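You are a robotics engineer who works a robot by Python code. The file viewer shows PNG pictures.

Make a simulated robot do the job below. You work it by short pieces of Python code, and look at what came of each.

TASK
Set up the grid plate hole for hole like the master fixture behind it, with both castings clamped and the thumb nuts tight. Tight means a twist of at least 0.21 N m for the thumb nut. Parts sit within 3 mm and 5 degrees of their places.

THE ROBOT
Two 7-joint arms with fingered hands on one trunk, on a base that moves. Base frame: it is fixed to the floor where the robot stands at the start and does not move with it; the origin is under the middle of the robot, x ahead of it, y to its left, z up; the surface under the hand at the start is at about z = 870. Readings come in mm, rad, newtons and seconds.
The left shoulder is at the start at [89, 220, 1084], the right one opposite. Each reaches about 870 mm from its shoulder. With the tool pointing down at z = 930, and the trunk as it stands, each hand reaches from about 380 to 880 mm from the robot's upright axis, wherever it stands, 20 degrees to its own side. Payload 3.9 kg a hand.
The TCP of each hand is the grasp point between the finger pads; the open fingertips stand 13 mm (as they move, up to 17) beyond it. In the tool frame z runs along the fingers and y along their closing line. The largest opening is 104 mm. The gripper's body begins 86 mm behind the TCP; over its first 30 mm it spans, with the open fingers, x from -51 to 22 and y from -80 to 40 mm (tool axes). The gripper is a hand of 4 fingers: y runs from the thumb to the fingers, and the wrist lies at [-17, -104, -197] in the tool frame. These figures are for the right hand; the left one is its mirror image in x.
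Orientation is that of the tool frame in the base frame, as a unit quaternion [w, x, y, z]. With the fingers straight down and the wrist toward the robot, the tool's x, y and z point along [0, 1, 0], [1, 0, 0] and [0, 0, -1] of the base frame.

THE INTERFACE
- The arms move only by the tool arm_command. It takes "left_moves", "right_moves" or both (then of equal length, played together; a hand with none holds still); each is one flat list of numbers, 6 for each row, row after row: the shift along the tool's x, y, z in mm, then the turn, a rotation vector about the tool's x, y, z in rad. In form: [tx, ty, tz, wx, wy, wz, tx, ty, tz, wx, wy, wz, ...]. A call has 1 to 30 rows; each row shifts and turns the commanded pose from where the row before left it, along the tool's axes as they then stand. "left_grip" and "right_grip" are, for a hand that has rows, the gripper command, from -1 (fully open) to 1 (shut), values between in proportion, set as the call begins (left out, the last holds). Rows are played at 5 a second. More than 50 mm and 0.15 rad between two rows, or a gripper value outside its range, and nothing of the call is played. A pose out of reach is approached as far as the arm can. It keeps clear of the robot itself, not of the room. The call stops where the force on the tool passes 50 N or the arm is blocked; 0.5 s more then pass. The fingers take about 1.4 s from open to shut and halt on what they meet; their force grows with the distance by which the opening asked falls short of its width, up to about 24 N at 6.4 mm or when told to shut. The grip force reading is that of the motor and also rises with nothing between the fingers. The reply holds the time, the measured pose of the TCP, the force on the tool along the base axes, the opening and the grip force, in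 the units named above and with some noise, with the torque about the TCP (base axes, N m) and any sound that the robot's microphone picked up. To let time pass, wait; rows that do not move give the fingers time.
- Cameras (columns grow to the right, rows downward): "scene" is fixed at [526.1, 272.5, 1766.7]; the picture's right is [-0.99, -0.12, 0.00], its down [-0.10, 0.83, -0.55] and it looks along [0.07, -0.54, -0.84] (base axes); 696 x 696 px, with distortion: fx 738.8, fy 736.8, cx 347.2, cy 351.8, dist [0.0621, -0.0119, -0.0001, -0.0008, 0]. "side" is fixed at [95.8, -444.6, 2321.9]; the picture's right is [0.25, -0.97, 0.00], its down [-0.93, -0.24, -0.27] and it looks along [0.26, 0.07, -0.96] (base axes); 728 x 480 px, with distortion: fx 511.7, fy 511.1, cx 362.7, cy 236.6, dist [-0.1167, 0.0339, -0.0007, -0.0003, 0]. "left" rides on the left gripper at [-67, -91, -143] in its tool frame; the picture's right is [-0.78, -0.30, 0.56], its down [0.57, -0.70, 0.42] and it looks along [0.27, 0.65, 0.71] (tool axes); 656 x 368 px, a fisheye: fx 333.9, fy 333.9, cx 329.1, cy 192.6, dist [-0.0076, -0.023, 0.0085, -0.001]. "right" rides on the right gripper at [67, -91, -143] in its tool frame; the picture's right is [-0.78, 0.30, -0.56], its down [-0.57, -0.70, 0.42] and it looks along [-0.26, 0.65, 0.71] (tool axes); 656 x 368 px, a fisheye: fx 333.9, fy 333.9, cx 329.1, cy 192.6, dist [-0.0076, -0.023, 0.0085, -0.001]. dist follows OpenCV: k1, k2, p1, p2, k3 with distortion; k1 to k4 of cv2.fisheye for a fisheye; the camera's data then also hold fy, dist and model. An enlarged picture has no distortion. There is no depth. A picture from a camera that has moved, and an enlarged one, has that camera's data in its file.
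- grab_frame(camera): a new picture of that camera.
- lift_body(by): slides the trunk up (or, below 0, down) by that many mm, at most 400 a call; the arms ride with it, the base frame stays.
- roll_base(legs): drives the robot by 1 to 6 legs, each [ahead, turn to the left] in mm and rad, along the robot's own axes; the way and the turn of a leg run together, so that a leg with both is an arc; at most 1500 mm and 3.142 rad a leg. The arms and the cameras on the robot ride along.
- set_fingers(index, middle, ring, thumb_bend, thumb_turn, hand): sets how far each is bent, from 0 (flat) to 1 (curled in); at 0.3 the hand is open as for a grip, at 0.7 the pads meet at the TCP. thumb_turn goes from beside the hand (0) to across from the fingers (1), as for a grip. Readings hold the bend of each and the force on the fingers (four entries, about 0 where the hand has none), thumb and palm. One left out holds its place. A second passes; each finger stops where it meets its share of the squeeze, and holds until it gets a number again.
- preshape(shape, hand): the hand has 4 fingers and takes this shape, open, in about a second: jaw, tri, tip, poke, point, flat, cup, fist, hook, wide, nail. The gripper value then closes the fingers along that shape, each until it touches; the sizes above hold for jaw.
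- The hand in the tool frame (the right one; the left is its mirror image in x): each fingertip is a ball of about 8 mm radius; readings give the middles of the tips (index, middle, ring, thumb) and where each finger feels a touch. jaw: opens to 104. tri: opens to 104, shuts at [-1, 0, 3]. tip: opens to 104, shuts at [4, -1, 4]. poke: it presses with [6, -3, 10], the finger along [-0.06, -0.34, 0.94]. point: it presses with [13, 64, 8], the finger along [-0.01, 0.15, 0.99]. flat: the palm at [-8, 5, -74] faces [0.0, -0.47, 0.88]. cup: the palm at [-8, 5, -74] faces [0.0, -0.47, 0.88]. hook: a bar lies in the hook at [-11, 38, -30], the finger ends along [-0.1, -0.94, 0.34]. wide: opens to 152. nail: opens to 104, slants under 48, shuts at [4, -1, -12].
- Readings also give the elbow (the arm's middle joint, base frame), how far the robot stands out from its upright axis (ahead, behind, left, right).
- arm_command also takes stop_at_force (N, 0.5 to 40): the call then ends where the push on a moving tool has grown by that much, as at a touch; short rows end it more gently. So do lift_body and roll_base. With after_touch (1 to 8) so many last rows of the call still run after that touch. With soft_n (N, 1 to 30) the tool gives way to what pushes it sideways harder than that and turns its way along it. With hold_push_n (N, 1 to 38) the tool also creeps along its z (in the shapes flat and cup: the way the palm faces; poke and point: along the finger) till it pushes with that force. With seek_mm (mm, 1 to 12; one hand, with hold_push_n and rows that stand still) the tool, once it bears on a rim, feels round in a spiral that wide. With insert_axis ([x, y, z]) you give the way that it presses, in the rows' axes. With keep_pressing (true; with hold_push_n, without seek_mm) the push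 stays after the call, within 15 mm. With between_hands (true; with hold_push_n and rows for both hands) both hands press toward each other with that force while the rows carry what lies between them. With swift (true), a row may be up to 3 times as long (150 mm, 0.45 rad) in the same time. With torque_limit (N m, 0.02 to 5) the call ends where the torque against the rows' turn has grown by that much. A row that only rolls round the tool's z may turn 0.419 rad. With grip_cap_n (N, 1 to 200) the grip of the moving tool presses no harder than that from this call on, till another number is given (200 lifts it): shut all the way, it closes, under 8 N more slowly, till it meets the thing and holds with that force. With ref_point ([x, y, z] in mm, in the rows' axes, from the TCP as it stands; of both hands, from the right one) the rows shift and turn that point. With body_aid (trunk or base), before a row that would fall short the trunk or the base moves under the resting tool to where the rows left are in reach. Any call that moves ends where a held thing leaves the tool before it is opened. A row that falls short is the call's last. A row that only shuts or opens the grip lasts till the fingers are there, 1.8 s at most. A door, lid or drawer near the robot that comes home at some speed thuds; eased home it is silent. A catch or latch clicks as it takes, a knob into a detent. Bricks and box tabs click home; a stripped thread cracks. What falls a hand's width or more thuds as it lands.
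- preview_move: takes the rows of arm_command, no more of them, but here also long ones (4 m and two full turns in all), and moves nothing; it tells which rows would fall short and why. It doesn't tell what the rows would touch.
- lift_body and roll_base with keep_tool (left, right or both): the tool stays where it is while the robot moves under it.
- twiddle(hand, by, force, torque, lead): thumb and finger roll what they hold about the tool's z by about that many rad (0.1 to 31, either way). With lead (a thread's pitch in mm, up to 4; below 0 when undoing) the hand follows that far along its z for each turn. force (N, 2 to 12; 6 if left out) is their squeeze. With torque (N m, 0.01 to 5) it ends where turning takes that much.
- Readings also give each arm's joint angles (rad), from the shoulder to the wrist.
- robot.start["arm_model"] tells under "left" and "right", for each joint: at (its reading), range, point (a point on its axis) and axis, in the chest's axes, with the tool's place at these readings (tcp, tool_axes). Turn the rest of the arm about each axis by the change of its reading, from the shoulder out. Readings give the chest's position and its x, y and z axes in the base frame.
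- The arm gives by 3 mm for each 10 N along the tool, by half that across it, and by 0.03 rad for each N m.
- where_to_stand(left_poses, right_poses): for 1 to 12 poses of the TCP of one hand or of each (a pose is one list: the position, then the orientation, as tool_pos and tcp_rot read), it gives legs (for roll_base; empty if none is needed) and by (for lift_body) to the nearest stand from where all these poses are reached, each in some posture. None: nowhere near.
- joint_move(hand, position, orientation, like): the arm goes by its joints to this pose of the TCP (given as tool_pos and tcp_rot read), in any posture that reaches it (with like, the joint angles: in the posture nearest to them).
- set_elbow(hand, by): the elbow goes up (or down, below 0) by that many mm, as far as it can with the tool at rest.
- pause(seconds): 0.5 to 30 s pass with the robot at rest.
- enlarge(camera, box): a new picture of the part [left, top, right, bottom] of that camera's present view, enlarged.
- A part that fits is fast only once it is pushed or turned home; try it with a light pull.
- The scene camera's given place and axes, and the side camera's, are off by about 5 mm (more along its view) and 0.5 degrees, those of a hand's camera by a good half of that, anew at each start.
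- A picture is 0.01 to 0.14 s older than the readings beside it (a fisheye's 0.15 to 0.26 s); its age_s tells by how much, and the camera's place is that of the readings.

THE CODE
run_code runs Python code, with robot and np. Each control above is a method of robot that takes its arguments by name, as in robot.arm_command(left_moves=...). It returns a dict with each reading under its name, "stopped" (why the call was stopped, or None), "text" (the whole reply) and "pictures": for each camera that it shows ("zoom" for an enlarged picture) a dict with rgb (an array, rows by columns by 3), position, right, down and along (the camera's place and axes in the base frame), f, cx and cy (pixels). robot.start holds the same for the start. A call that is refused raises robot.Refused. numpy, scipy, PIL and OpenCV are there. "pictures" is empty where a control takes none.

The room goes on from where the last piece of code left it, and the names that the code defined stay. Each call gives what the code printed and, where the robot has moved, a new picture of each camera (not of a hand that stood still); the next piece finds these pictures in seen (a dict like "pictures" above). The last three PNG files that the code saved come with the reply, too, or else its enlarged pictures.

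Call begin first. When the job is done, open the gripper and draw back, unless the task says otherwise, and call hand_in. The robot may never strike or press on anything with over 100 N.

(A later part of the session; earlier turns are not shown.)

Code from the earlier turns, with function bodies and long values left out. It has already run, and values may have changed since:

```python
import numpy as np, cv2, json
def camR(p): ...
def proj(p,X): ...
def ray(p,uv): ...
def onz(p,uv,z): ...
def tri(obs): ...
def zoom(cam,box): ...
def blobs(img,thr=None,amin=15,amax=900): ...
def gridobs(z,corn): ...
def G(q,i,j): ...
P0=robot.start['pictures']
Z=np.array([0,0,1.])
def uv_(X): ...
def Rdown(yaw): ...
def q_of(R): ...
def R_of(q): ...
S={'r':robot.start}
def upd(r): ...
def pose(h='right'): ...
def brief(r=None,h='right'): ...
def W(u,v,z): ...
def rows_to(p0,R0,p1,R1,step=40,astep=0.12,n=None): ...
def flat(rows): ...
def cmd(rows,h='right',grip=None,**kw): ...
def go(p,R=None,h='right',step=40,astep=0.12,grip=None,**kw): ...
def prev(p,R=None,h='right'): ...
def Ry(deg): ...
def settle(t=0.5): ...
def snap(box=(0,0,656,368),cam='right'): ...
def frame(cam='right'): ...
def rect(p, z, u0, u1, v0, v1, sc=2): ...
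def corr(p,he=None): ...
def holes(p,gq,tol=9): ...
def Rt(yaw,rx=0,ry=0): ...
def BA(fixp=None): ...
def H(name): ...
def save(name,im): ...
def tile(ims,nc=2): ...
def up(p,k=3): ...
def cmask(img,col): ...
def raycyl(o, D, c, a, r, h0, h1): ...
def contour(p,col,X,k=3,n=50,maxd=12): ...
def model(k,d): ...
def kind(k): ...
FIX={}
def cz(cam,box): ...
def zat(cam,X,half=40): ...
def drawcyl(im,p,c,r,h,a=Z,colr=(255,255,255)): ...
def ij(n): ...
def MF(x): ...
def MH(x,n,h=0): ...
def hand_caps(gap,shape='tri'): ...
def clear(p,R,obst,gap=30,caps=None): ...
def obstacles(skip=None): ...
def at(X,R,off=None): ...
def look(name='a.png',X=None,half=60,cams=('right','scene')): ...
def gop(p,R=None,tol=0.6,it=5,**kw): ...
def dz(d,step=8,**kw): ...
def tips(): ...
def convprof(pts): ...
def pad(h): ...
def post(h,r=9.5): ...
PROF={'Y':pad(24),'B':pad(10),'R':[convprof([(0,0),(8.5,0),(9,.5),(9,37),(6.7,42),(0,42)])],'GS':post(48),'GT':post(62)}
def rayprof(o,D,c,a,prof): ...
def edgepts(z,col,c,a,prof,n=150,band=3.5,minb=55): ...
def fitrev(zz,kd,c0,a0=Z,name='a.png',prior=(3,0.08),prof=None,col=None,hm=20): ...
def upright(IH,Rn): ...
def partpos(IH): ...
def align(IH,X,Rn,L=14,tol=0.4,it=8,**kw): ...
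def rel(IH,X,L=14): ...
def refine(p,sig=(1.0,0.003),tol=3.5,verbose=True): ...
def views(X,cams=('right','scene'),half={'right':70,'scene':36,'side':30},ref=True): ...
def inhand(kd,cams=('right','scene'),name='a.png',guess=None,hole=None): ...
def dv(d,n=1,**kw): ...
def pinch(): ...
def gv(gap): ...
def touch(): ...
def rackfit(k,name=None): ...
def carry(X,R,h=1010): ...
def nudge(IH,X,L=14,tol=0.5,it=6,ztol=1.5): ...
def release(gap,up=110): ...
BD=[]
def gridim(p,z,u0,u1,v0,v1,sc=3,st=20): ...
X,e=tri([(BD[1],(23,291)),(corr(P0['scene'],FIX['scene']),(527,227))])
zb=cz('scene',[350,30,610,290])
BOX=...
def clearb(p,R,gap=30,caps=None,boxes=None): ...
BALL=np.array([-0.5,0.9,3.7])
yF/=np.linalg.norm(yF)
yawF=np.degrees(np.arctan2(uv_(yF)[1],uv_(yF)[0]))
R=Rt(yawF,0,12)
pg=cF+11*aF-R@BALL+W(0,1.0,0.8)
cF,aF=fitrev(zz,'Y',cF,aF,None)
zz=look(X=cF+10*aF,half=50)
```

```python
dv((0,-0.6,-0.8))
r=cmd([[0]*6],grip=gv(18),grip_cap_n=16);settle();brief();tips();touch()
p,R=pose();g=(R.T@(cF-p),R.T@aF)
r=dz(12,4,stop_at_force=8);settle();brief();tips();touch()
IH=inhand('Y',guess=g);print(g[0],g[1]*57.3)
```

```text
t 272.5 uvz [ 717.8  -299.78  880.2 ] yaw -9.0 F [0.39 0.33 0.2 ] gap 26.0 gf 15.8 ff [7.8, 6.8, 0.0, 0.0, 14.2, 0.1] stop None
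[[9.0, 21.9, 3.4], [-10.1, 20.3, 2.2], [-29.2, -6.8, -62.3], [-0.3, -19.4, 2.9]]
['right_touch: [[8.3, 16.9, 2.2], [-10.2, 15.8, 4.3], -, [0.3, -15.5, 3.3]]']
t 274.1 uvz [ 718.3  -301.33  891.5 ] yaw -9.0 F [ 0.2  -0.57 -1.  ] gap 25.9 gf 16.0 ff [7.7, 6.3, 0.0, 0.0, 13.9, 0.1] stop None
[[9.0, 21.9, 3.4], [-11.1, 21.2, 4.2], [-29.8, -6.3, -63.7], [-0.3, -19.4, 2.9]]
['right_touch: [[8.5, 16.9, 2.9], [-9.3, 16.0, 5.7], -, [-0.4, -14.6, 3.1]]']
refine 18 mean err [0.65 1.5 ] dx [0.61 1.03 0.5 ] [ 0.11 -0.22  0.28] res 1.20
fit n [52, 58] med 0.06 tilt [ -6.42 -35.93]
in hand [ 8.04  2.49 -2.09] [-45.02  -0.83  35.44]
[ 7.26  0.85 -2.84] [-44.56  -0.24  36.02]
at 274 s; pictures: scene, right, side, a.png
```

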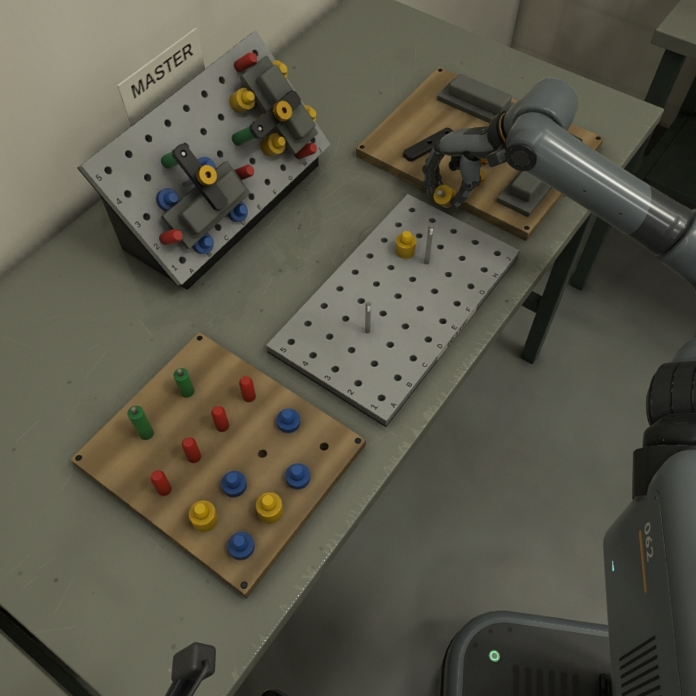

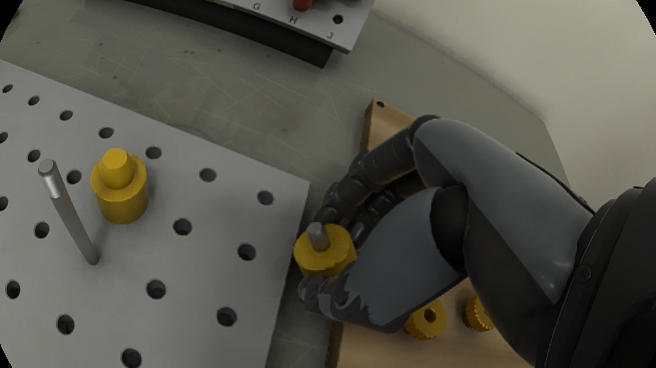

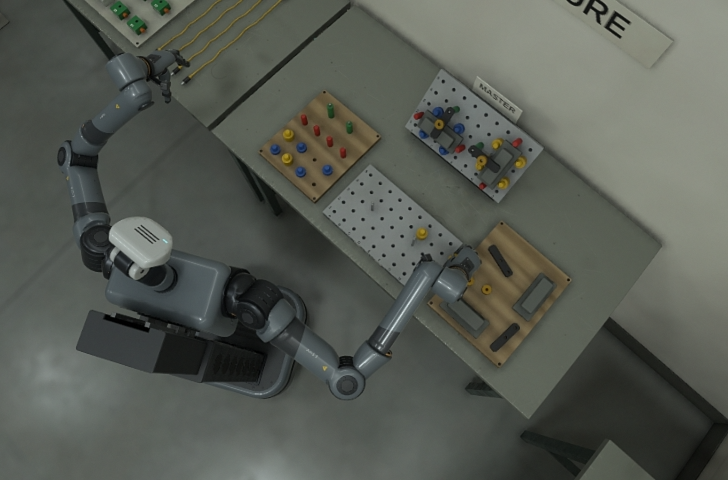

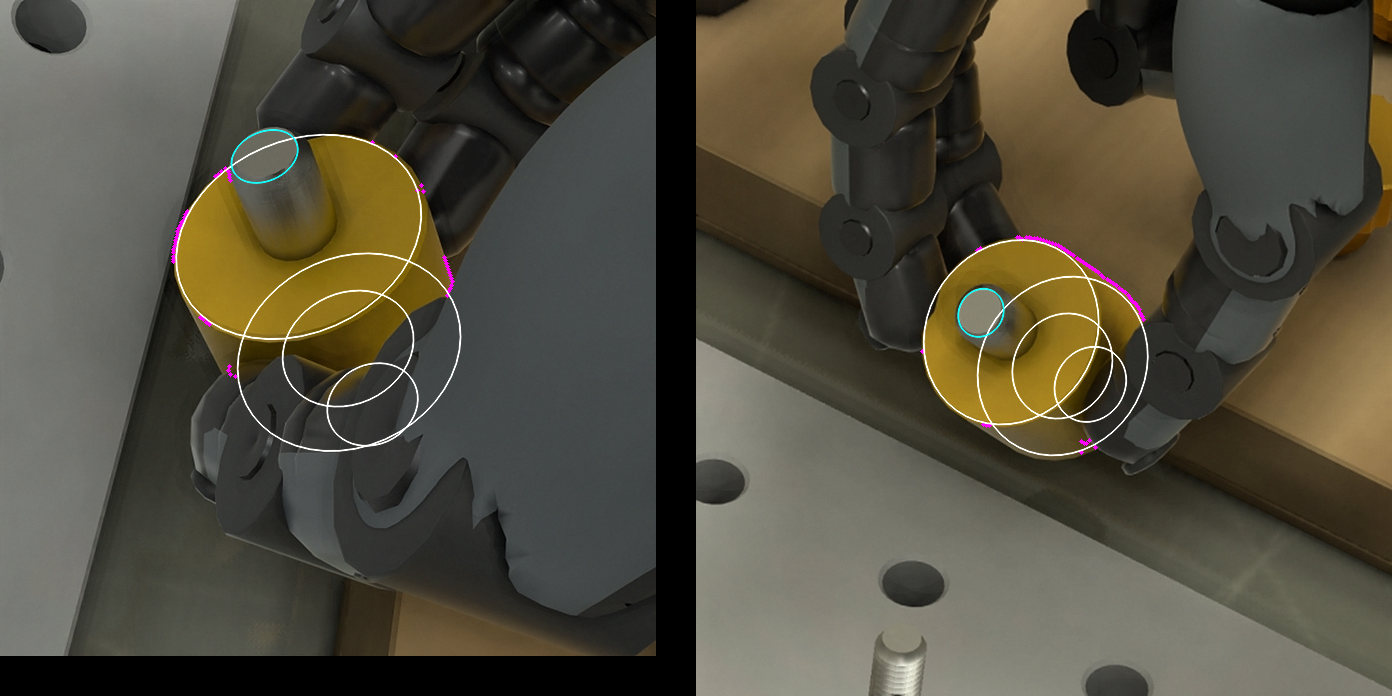

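```python
r=dz(50,15)
def Rfor(IH,adir,yaw):
    # hand orientation with closing axis near heading yaw, such that the part's axis is adir
    a=IH[1];y=np.array([0,1.,0]);y=y-a*(y@a);y/=np.linalg.norm(y);A=np.stack([a,y,np.cross(a,y)],1)
    yw=Ry(yaw)[:,1];yw=yw-adir*(yw@adir);yw/=np.linalg.norm(yw);B=np.stack([adir,yw,np.cross(adir,yw)],1)
    return B@A.T
for yaw in(90,70,50):
    ad=-Ry(yaw)[:,0];R=Rfor(IH,ad,yaw);cL=W(676,-98,869.8+16)-12*ad;p=cL-R@IH[0]
    print(yaw,uv_(ad),uv_(R[:,2]),clearb(p,R,34),clear(p,R,obstacles(),36));print(prev(p,R).split('\n')[0])
    R2=Rt(yaw,0,45);p2=cL+12.5*ad-R2@BALL
    print('  grasp2',R2.T@ad,clearb(p2,R2,42),clear(p2,R2,obstacles(),42));print(prev(p2,R2).split('\n')[0])
    R3=Rt(yaw,0,-45);p3=H('G2')+12.5*Z-R3@BALL
    print('  place',R3.T@Z,clearb(p3,R3,36),clear(p3,R3,obstacles(),36));print(prev(p3,R3).split('\n')[0])
```

```text
90 [ 1. -0.  0.] [ 0.62  0.01 -0.79] {'plate': (1.3, 3), 'table': (21.1, 3)} (19.9, 'C3')
every row is in reach
  grasp2 [-0.71 -0.   -0.71] {'plate': (-0.6, 6), 'table': (19.2, 6)} (16.9, 'Y3')
every row is in reach
  place [-0.71  0.   -0.71] {'plate': (-3.8, 3), 'table': (16.0, 3)} (28.6, 'G3')
every row is in reach
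70 [ 0.94 -0.34  0.  ] [ 0.58 -0.2  -0.79] {'plate': (1.3, 3), 'table': (21.1, 3)} (13.5, 'C3')
every row is in reach
  grasp2 [-0.71 -0.   -0.71] {'plate': (-0.6, 6), 'table': (19.2, 6)} (13.7, 'Y3')
every row is in reach
  place [-0.71  0.   -0.71] {'plate': (-3.8, 3), 'table': (16.0, 3)} (19.4, 'G3')
every row is in reach
50 [ 0.77 -0.64  0.  ] [ 0.48 -0.39 -0.79] {'plate': (1.3, 3), 'table': (21.1, 3)} (11.4, 'C3')
every row is in reach
  grasp2 [-0.71  0.   -0.71] {'plate': (-0.6, 6), 'table': (19.2, 6)} (3.3, 'G3')
every row is in reach
  place [-0.71  0.   -0.71] {'plate': (-3.8, 3), 'table': (16.0, 3)} (10.0, 'G3')
every row is in reach
at 275 s; pictures: scene, right, side
```

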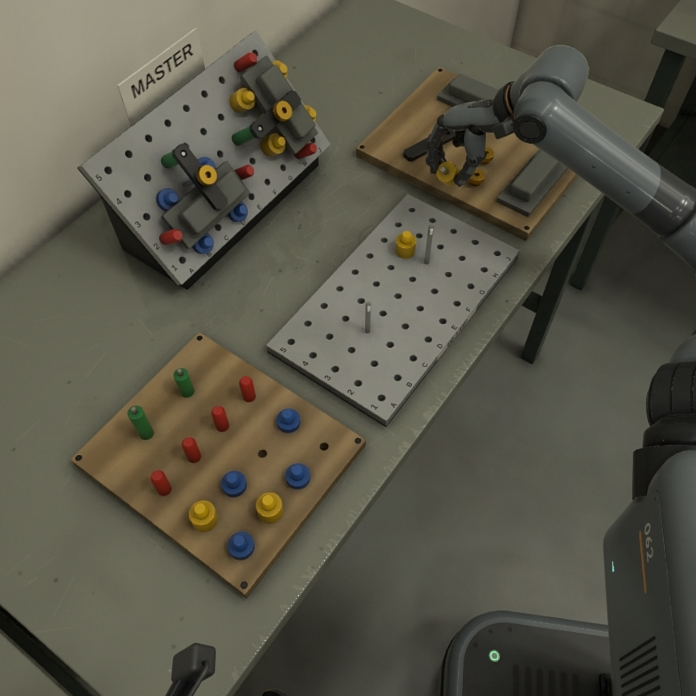

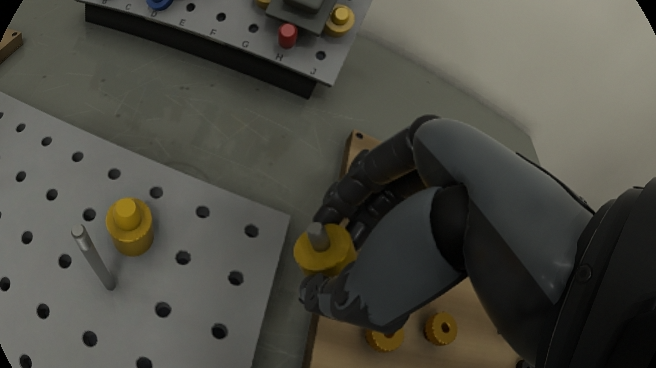

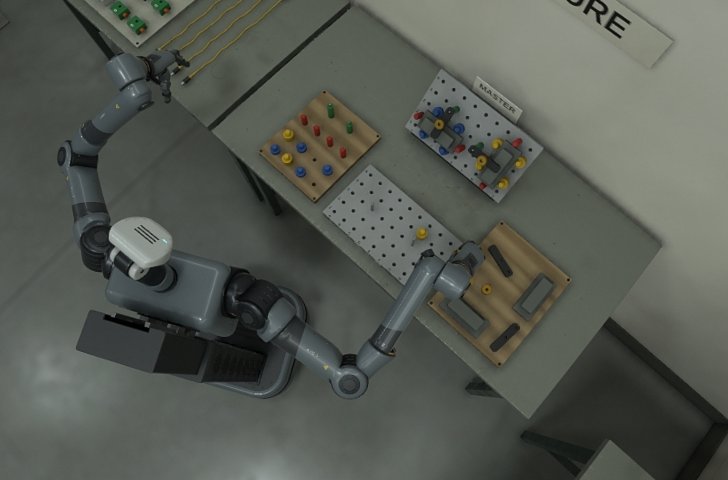

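```python
yaw=88;ad=-Ry(yaw)[:,0];R=Rfor(IH,ad,yaw);cL=W(676,-100,869.8+16)-12*ad;pL=cL-R@IH[0]
p,R0=pose();go(p*[1,1,0]+Z*1020,step=25)
go(pL*[1,1,0]+Z*1020,R,step=30,astep=0.1);brief()
go(pL+Z*15,R,step=20,stop_at_force=6);settle();brief();tips();print(S['r']['right_joint angles'],S['r']['right_elbow'])
IH=inhand('Y',guess=IH);c,a=partpos(IH);print(uv_(c),uv_(a))
```

```text
t 280.8 uvz [ 671.69 -102.47 1018.6 ] yaw 88.6 F [-1.23  0.58 -2.7 ] gap 25.9 gf 16.1 ff [7.8, 6.2, 0.0, 0.0, 14.0, 0.0] stop None
t 286.3 uvz [ 673.68 -100.7   905.2 ] yaw 88.9 F [-0.14  0.04 -2.8 ] gap 25.3 gf 16.5 ff [7.9, 5.8, 0.2, 0.1, 13.5, 0.0] stop None
[[8.5, 21.0, 4.6], [-11.1, 21.2, 4.2], [-30.1, -5.3, -64.1], [0.7, -21.2, 2.4]]
[-0.639, 0.834, 0.901, 2.349, 1.567, -1.206, -1.248] [83.4, -366.1, 933.0]
refine 22 mean err [-0.14  1.14] dx [-0.4   1.15  0.04] [-0.91  0.2  -1.52] res 0.86
fit n [78, 69] med 0.11 tilt [57.28 -1.24]
in hand [ 7.7   1.24 -2.42] [-45.02  -0.17  35.44]
[666.16 -99.32 902.33] [ 1.   -0.02  0.  ]
at 286 s; pictures: scene, right, side, a.png
```

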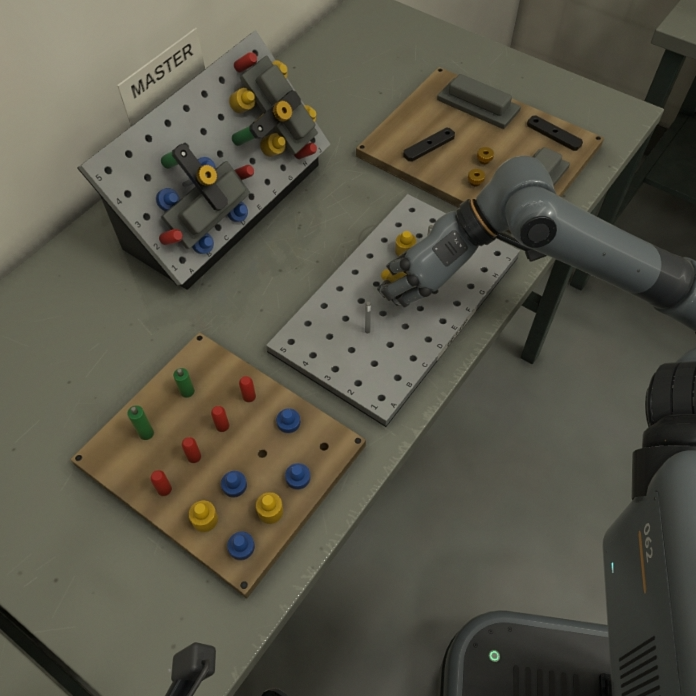

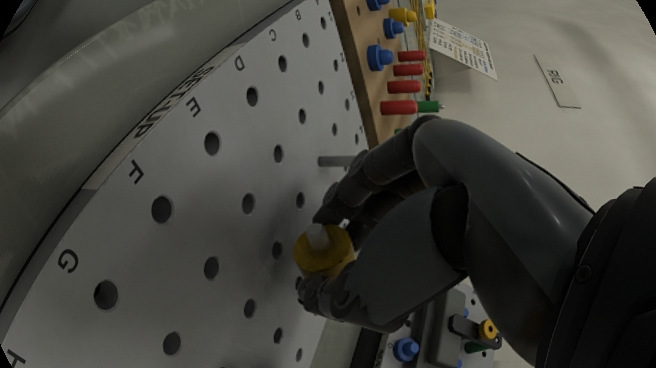

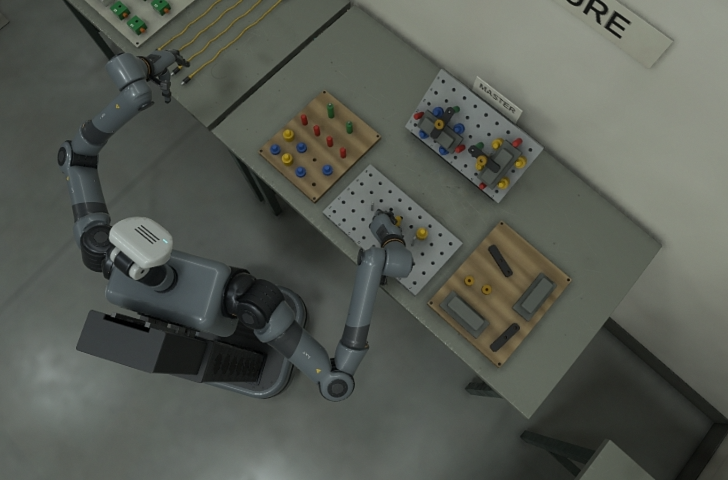

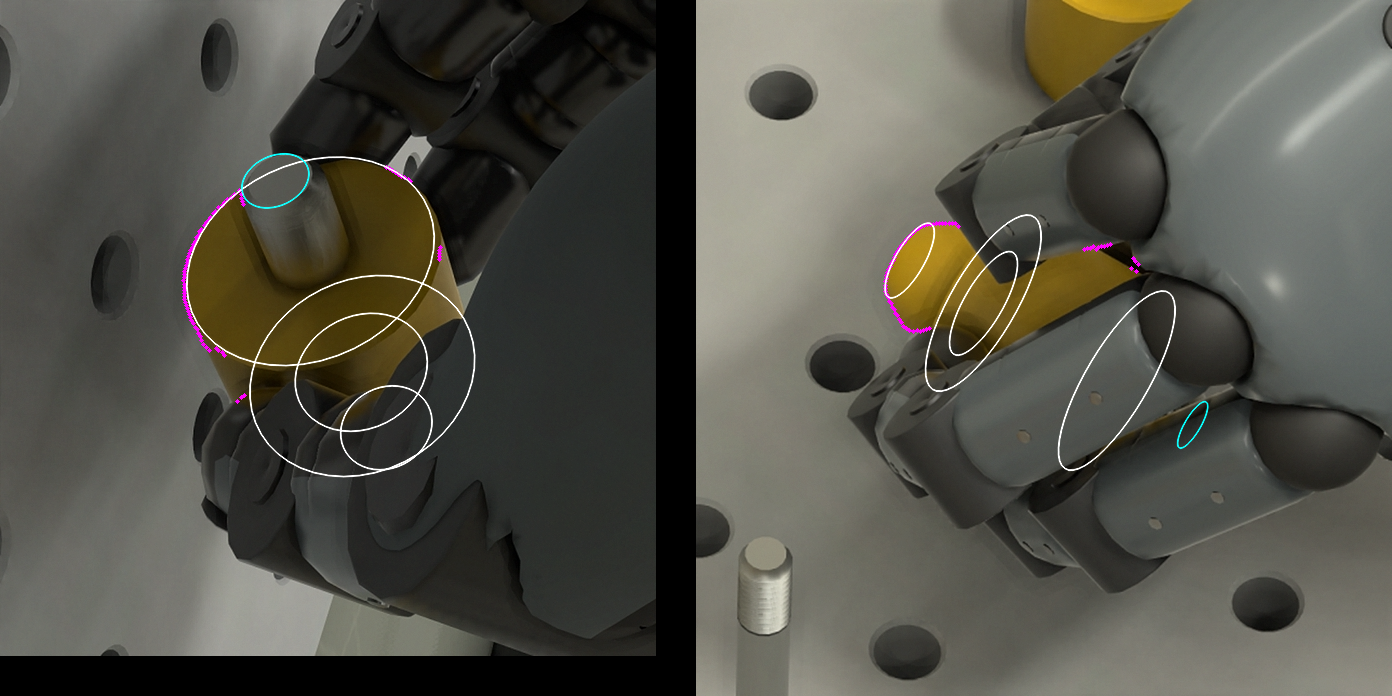

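```python
r=dz(-20,2.5,stop_at_force=4);brief();c,a=partpos(IH);print(uv_(c),uv_(a))
cmd([[0]*6],grip=gv(26));settle(1);brief()
cmd([[0]*6],grip=gv(33));settle(2);brief()
cmd([[0]*6],grip=gv(42));settle(2);brief()
zz=views(c+12*a);c2,a2=fitrev(zz,'Y',c,a);print(uv_(c2),uv_(a2))
```

```text
t 288.6 uvz [ 673.69 -100.92  889.4 ] yaw 89.0 F [0.22 0.01 0.6 ] gap 24.6 gf 16.2 ff [8.0, 6.8, 0.0, 0.1, 13.9, 0.0] stop stopped in row 8 (right hand): the force on the tool changed by as much as was asked; the commanded pose now lies on the row's line, as far along as the tool got
[666.17 -99.54 886.52] [ 1.   -0.02  0.  ]
t 290.3 uvz [ 673.87 -100.83  889.2 ] yaw 89.0 F [0.39 0.33 2.  ] gap 28.5 gf 2.1 ff [1.4, 1.6, 0.0, 0.0, 2.1, 0.0] stop None
t 293.3 uvz [ 673.92 -101.14  889.  ] yaw 89.0 F [ 1.13 -0.18 -0.5 ] gap 31.2 gf 0.1 ff [0.0, 0.0, 0.0, 0.0, 0.2, 0.1] stop None
t 296.1 uvz [ 673.87 -101.05  889.1 ] yaw 89.0 F [-0.25 -0.59  0.5 ] gap 41.4 gf 0.0 ff [0.1, 0.0, 0.0, 0.1, 0.1, 0.1] stop None
refine 19 mean err [0.3 1.8] dx [-0.67  0.62  0.65] [1.02 0.45 0.08] res 1.04
fit n [59, 52] med 0.18 tilt [57.29 -0.95]
[ 665.99 -102.42  886.21] [ 1.   -0.02  0.  ]
at 296 s; pictures: scene, right, side, a.png
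```

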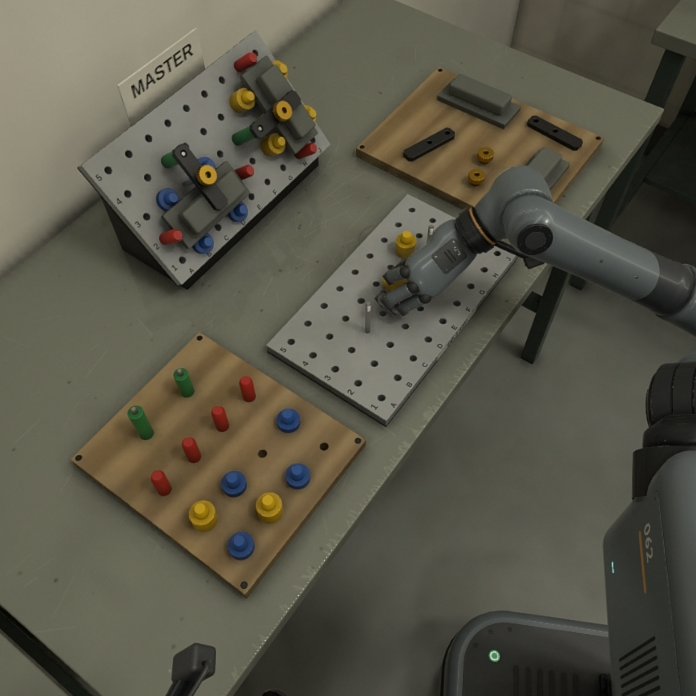

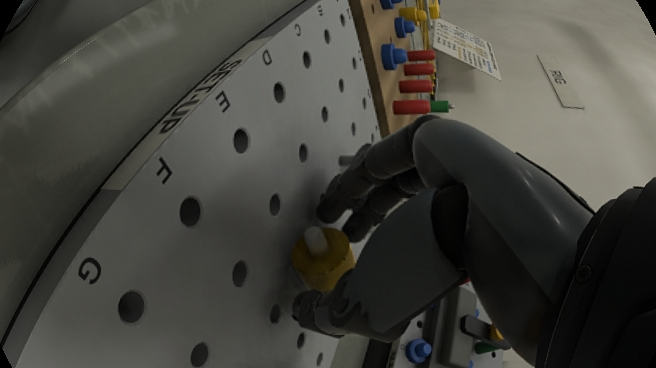

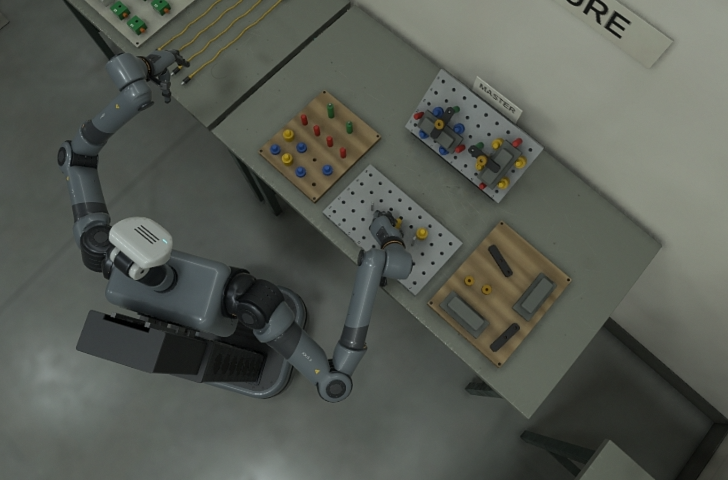

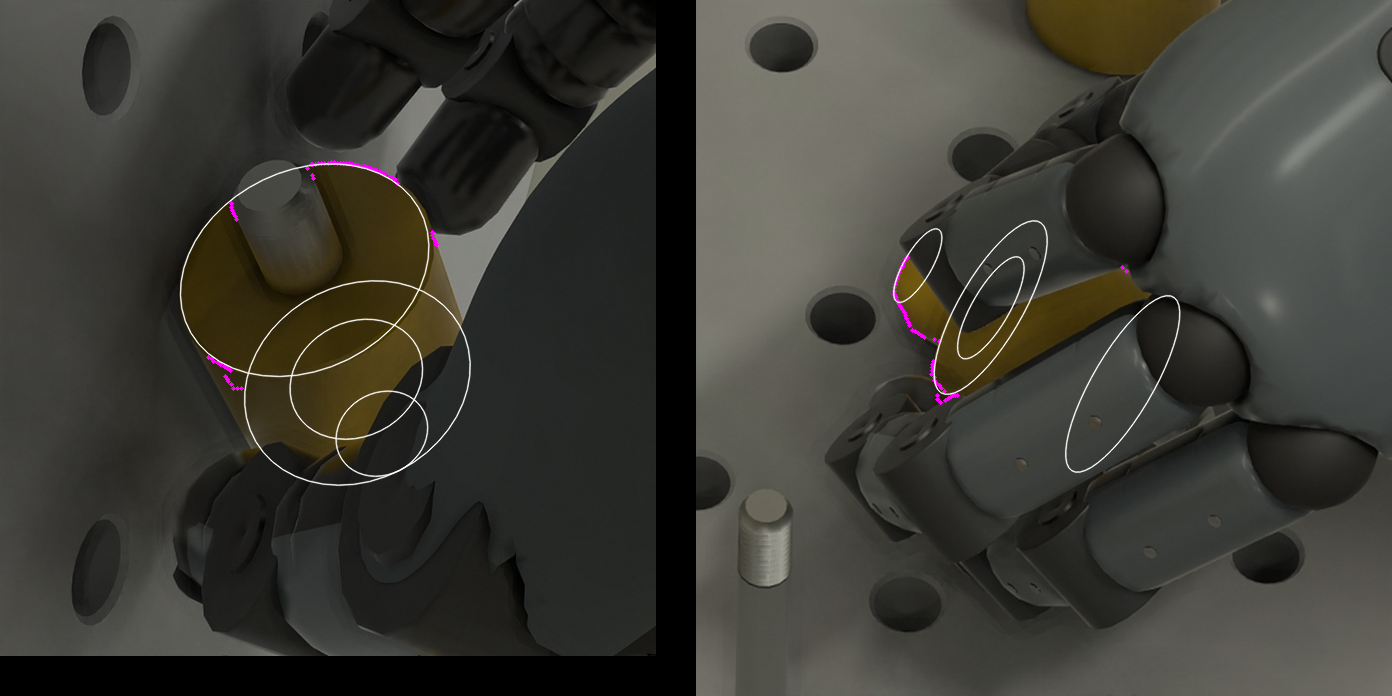

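```python
def path(poses,**kw):
    p0,R0=pose();rows=[]
    for p,R in poses: rows+=rows_to(p0,R0,p,R,30,0.12);p0,R0=p,R
    for i in range(0,len(rows),30):
        r=cmd(rows[i:i+30],**kw)
        if r['stopped']:print('STOP',r['stopped']);break
    return r
ctr=c2+13.5*a2;ps=[]
for th in np.linspace(-38,43,15):
    R=Rt(89,0,th);p=ctr+Z*8-R@BALL;ps.append((p,R))
print([clear(p,R,obstacles(),44) for p,R in ps[::3]])
print(robot.preview_move(right_moves=flat(sum([rows_to(*a_,*b_,30,.12) for a_,b_ in zip([pose()]+ps[:-1],ps)],[])))['text'])
cmd([[0]*6],grip=gv(46))
path(ps,stop_at_force=6);settle(1);brief();print(S['r']['right_joint angles'],S['r']['right_elbow'])
zz=views(ctr);c3,a3=fitrev(zz,'Y',c2,a2);print(uv_(c3),uv_(a3))
```

```text
[(17.7, 'C3'), (16.7, 'C3'), (12.7, 'G3'), (16.0, 'G3'), (23.2, 'Y3')]
every row is in reach
right fingertips at the last pose, as now bent (base frame): [[555.0, -387.0, 900.0], [568.0, -394.0, 886.0], [596.0, -452.0, 915.0], [533.0, -442.0, 893.0]]
t 301.4 uvz [ 681.73 -103.14  895.2 ] yaw 89.0 F [ 0.75  0.3  -0.9 ] gap 44.6 gf 0.0 ff [0.0, 0.0, 0.0, 0.1, 0.0, 0.0] stop None
[0.443, 1.429, -0.279, 1.131, 2.339, -2.018, -0.798] [311.9, -421.7, 1055.0]
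refine 15 mean err [0.88 0.69] dx [-1.4   1.05 -0.66] [-2.2  -1.66 -2.51] res 0.48
fit n [150, 150] med 0.17 tilt [57.23 -2.75]
[ 665.89 -102.37  885.52] [ 1.   -0.05  0.  ]
at 301 s; pictures: scene, right, side, a.png
```

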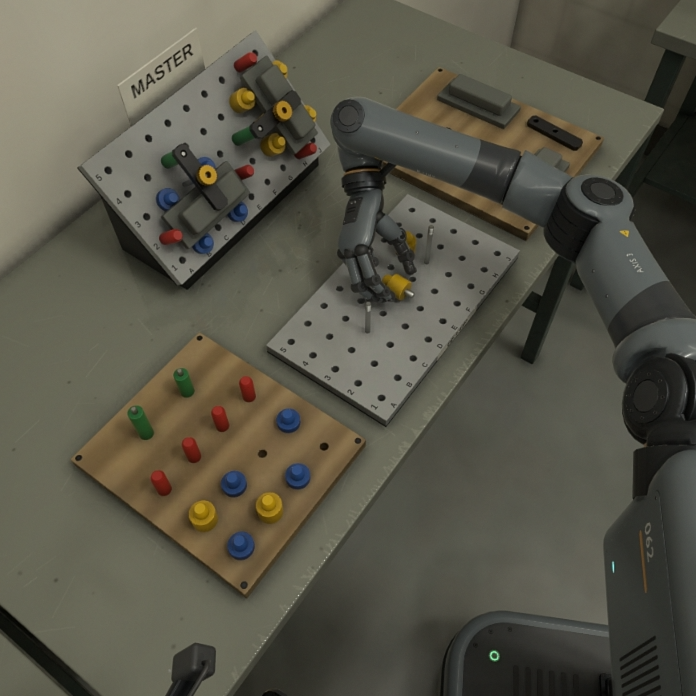

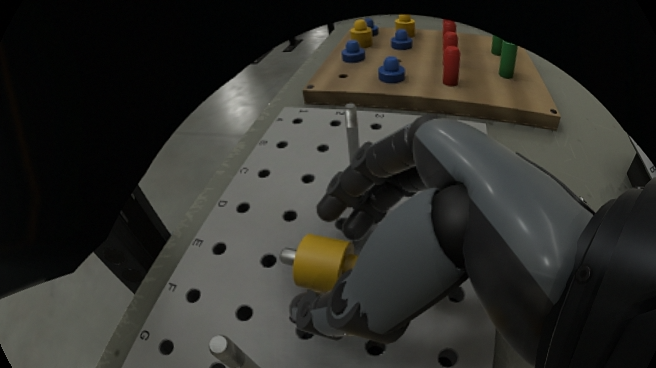

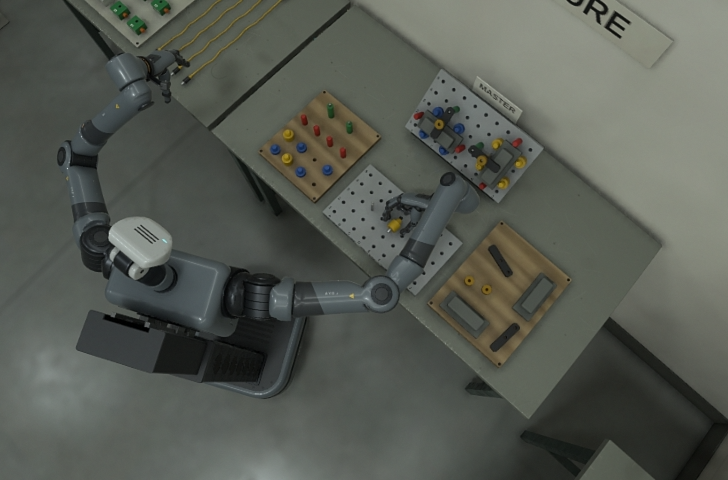

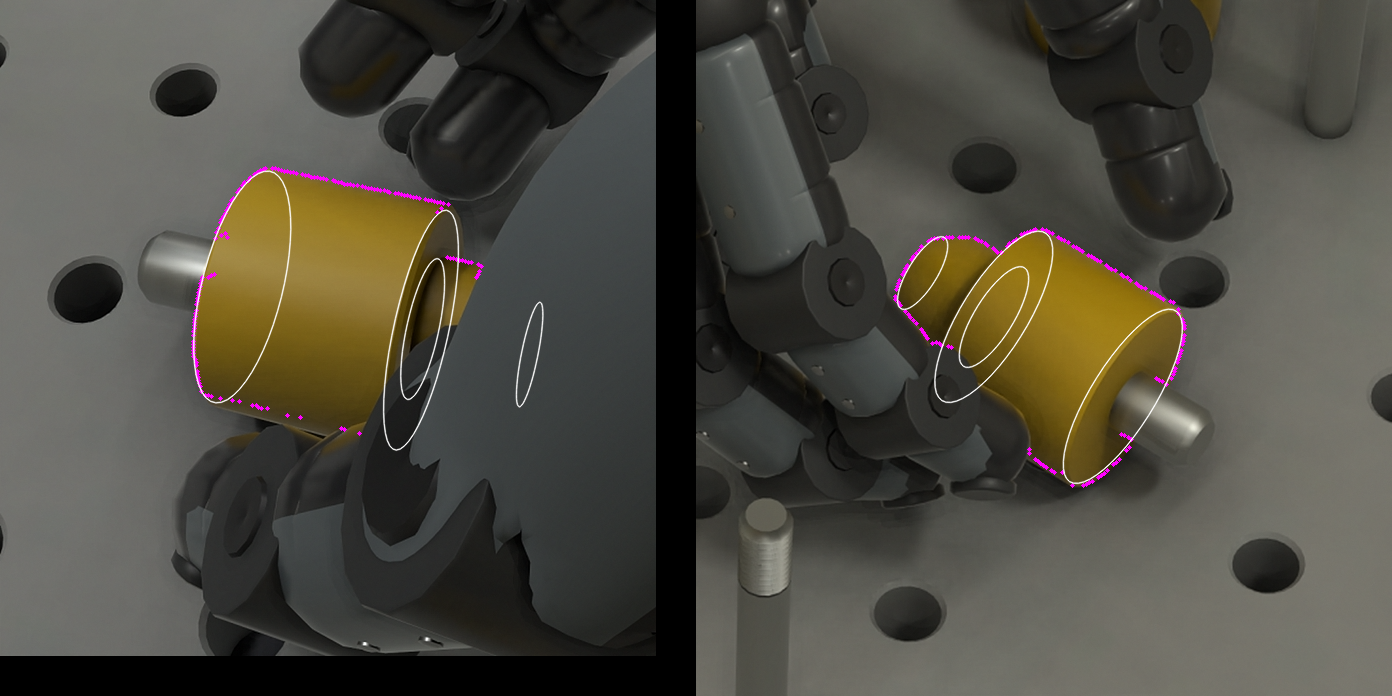

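```python
p,R=pose();print(uv_(R[:,2]))
R=Rt(88,0,41);ctr=c3+13.5*a3;pg=ctr+Z*1.0-R@BALL
gop(pg,R,step=4,stop_at_force=4,it=2);brief();print(uv_(pose()[0]-pg),S['r']['right_joint angles'])
r=cmd([[0]*6],grip=gv(17),grip_cap_n=17);settle();brief();tips();touch()
p,R=pose();g=(R.T@(c3-p),R.T@a3)
r=dz(12,4,stop_at_force=8);settle();brief();tips();touch()
IH=inhand('Y',guess=g);print(g[0],g[1]*57.3)
```

```text
[-0.68  0.02 -0.73]
t 304.2 uvz [ 679.99 -104.32  890.3 ] yaw 88.2 F [-0.65 -0.47  1.2 ] gap 45.4 gf 0.1 ff [0.0, 1.5, 0.0, 0.1, 0.0, 0.0] stop None
[-1.41 -0.34  0.62] [0.391, 1.454, -0.26, 1.173, 2.346, -1.962, -0.824]
t 306.0 uvz [ 680.15 -104.    889.9 ] yaw 88.2 F [-1.08  0.1   0.8 ] gap 28.2 gf 12.0 ff [4.2, 6.3, 0.0, 0.1, 8.7, 0.0] stop None
[[9.0, 21.0, 3.6], [-11.2, 20.6, 3.9], [-30.1, -6.7, -62.9], [-0.7, -21.8, 1.4]]
['right_touch: [[6.4, 16.6, 5.0], [-10.6, 16.9, 5.3], -, [-0.2, -14.8, 2.3]]']
t 307.6 uvz [ 681.67 -103.86  900.4 ] yaw 88.2 F [ 0.3  0.5 -1.2] gap 26.0 gf 17.2 ff [6.4, 8.0, 0.0, 0.0, 14.8, 0.0] stop None
[[9.4, 20.4, 2.5], [-10.8, 20.9, 4.3], [-30.5, -4.7, -63.7], [-0.7, -21.8, 1.4]]
['right_touch: [[6.6, 15.5, 4.6], [-9.4, 15.2, 1.5], -, [-0.6, -15.6, 2.1]]']
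refine 17 mean err [ 0.34 -0.08] dx [-0.54  0.6  -1.13] [-2.82 -1.52 -0.83] res 0.52
fit n [123, 96] med 0.20 tilt [57.22 -2.85]
in hand [ 9.1  -0.14 12.93] [-43.15  -1.03 -37.69]
[ 7.93  1.16 12.69] [-43.15  -0.93 -37.69]
at 308 s; pictures: scene, right, side, a.png
```

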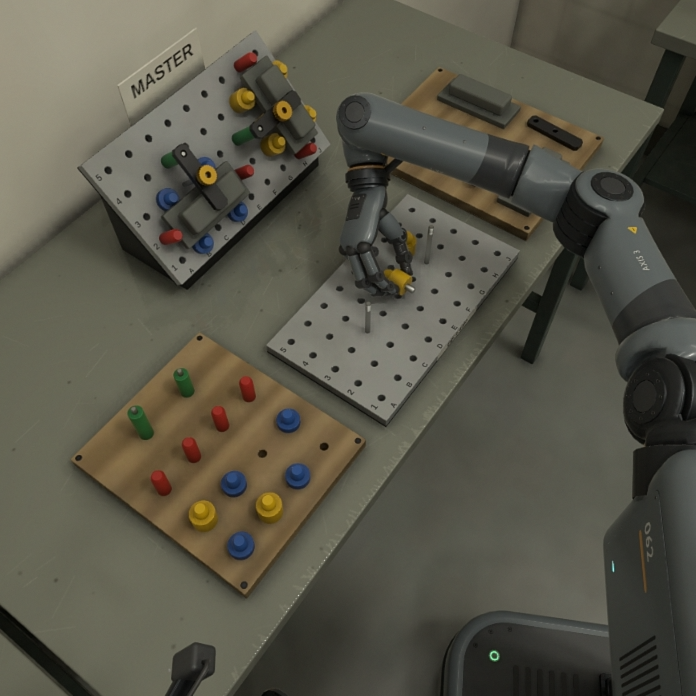

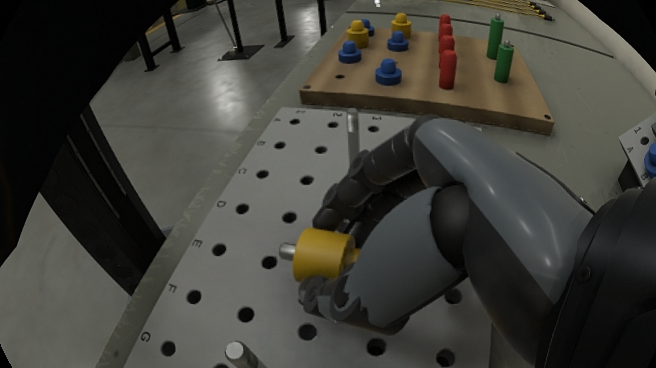

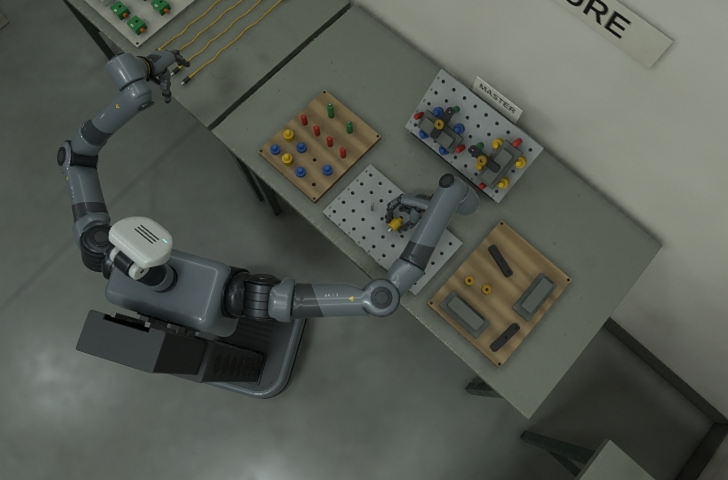

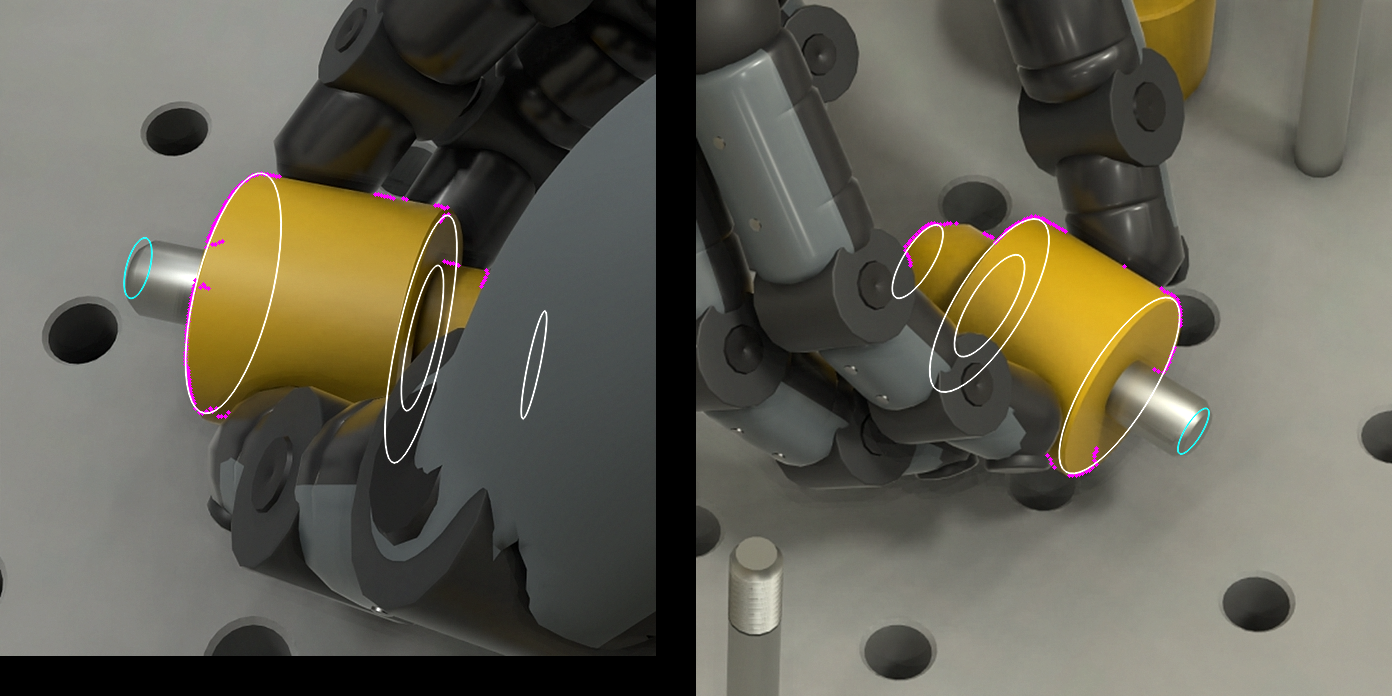

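```python
R=Rfor(IH,Z,85);pP=H('G2')-R@IH[0]
print(clearb(pP+3*Z,R,36),clear(pP+3*Z,R,obstacles(),36))
p,R0=pose();cm=p+R0@BALL
Rm=Rt(88,0,30);R1=Rt(88,0,0)
ps=[(cm+Z*40-Rm@BALL,Rm),(cm+Z*90-R1@BALL,R1),(W(640,-110,1000),R),(pP+Z*110,R)]
print(robot.preview_move(right_moves=flat(sum([rows_to(*a_,*b_,60,.2) for a_,b_ in zip([pose()]+ps,ps+[(pP,R)])],[])))['text'])
path(ps);brief()
go(pP+Z*32,R,step=20,stop_at_force=6);settle();brief();tips();print(S['r']['right_joint angles'],S['r']['right_elbow'])
IH0=IH;IH=inhand('Y',guess=IH,hole=H('G2'));rel(IH,H('G2'));rel(IH0,H('G2'))
```

```text
{'plate': (-0.9, 3), 'table': (18.9, 3)} (28.1, 'G3')
every row is in reach
right fingertips at the last pose, as now bent (base frame): [[477.0, -439.0, 877.0], [489.0, -447.0, 892.0], [444.0, -444.0, 951.0], [459.0, -476.0, 886.0]]
t 312.4 uvz [ 632.28 -175.57  998.7 ] yaw 85.0 F [ 0.62  0.11 -2.5 ] gap 25.5 gf 17.1 ff [7.3, 7.5, 0.0, 0.0, 14.9, 0.0] stop None
t 316.5 uvz [ 632.74 -178.51  914.4 ] yaw 85.2 F [ 0.09  0.05 -1.8 ] gap 25.5 gf 17.2 ff [6.9, 7.9, 0.0, 0.0, 14.9, 0.0] stop None
[[9.0, 19.7, 4.5], [-10.8, 20.9, 4.3], [-30.5, -4.7, -63.7], [-0.3, -21.1, 2.4]]
[-0.846, 0.597, 1.112, 2.416, 1.681, -1.127, -1.545] [11.6, -306.6, 934.6]
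refine 24 mean err [ 1.08 -0.17] dx [-0.36 -0.45  0.07] [-1.06 -0.59 -1.49] res 0.70
fit n [150, 38] med 0.16 tilt [-1.18  5.66]
in hand [ 9.44 -2.68 14.68] [-41.87   4.35 -38.88]
base [ 1.53 -3.25 27.87] tip [ 1.82 -4.63 13.94] tilt [-1.18  5.66]
base [ 0.67 -0.6  29.24] tip [ 0.64 -0.64 15.24] tilt [0.1  0.16]
at 317 s; pictures: scene, right, side, a.png
```

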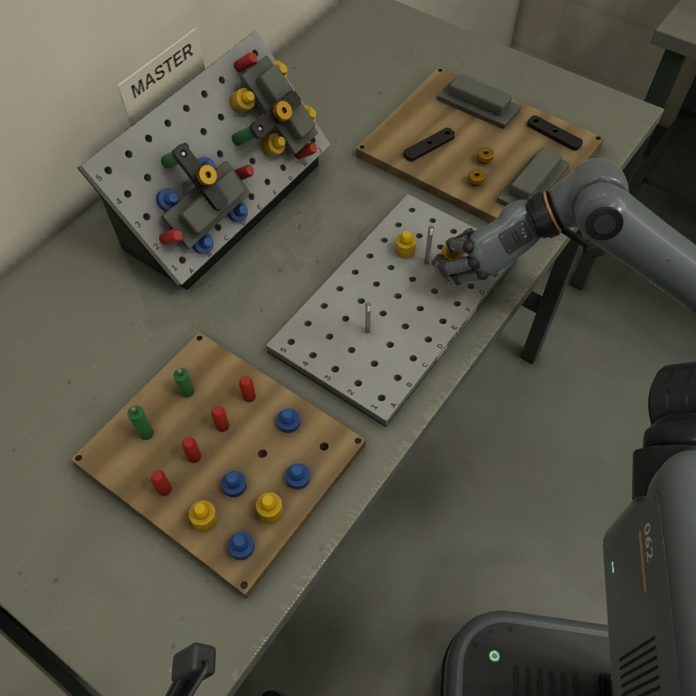

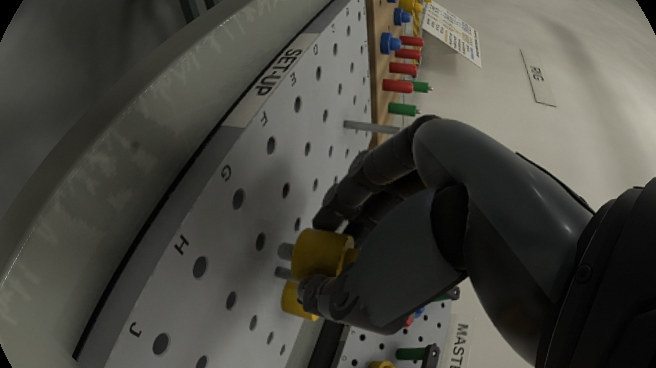

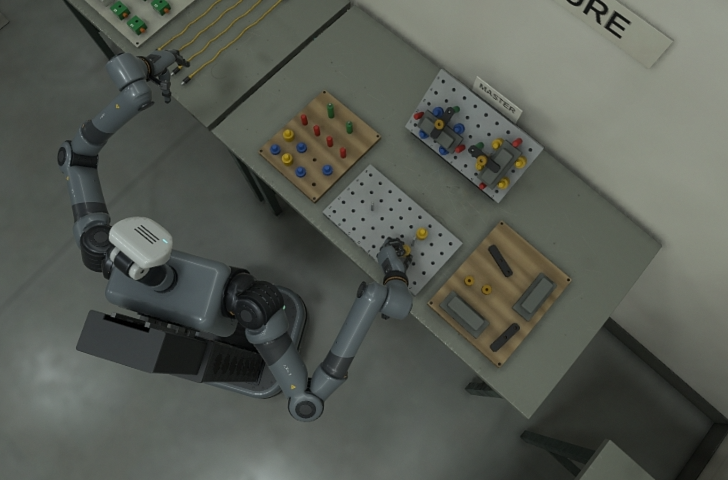

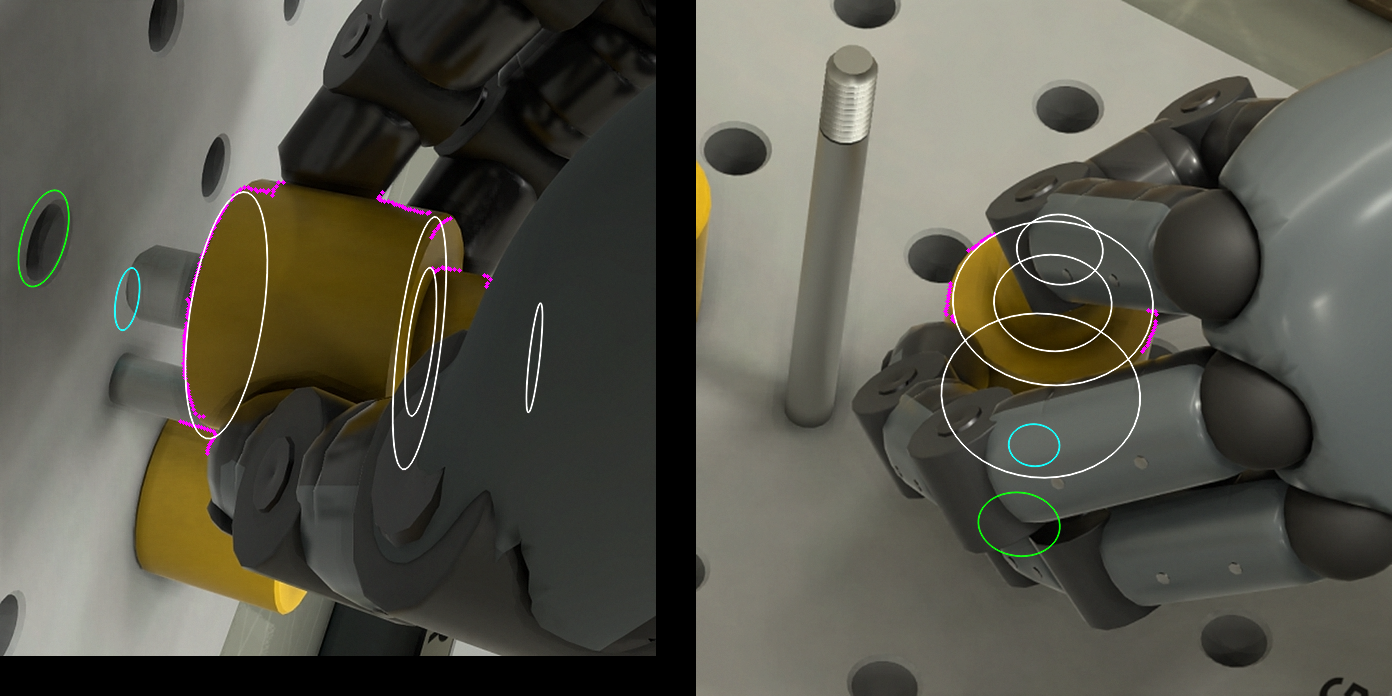

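```python
def overlay(IH,kd,hole=None,cams=('right','scene'),name='a.png'):
    c,a=partpos(IH);zz=views(c+4*a,cams);ims=[]
    for z in zz:
        im=np.clip(z['rgb']*1.5,0,255).astype(np.uint8)
        for N,h0,h1,r in PROF[kd]:
            for h in(h0,h1):
                rr=min((-(n[1]*h+n[2])/n[0]) for n in N if n[0]>1e-6);drawcyl(im,z,c,rr,h,a)
        drawcyl(im,z,c,3.3,-14.3,a,(0,255,255))
        if hole is not None: drawcyl(im,z,hole,6.5,0,Z,(0,255,0));drawcyl(im,z,hole,3.3,(c-14.3*a-hole)[2],Z,(255,0,0))
        ims.append(im)
    save(name,tile(ims,len(ims)));return zz
IH=(IH0[0]+[0,-0.5,0],IH0[1])
nudge(IH,H('G2')+Z*19);rel(IH,H('G2'));zz=overlay(IH,'Y',H('G2'))
```

```text
base [ 0.9   2.62 18.36] tip [0.96 2.67 4.36] tilt [-0.25 -0.17]
few holes 4
at 321 s; pictures: scene, right, side, a.png
```

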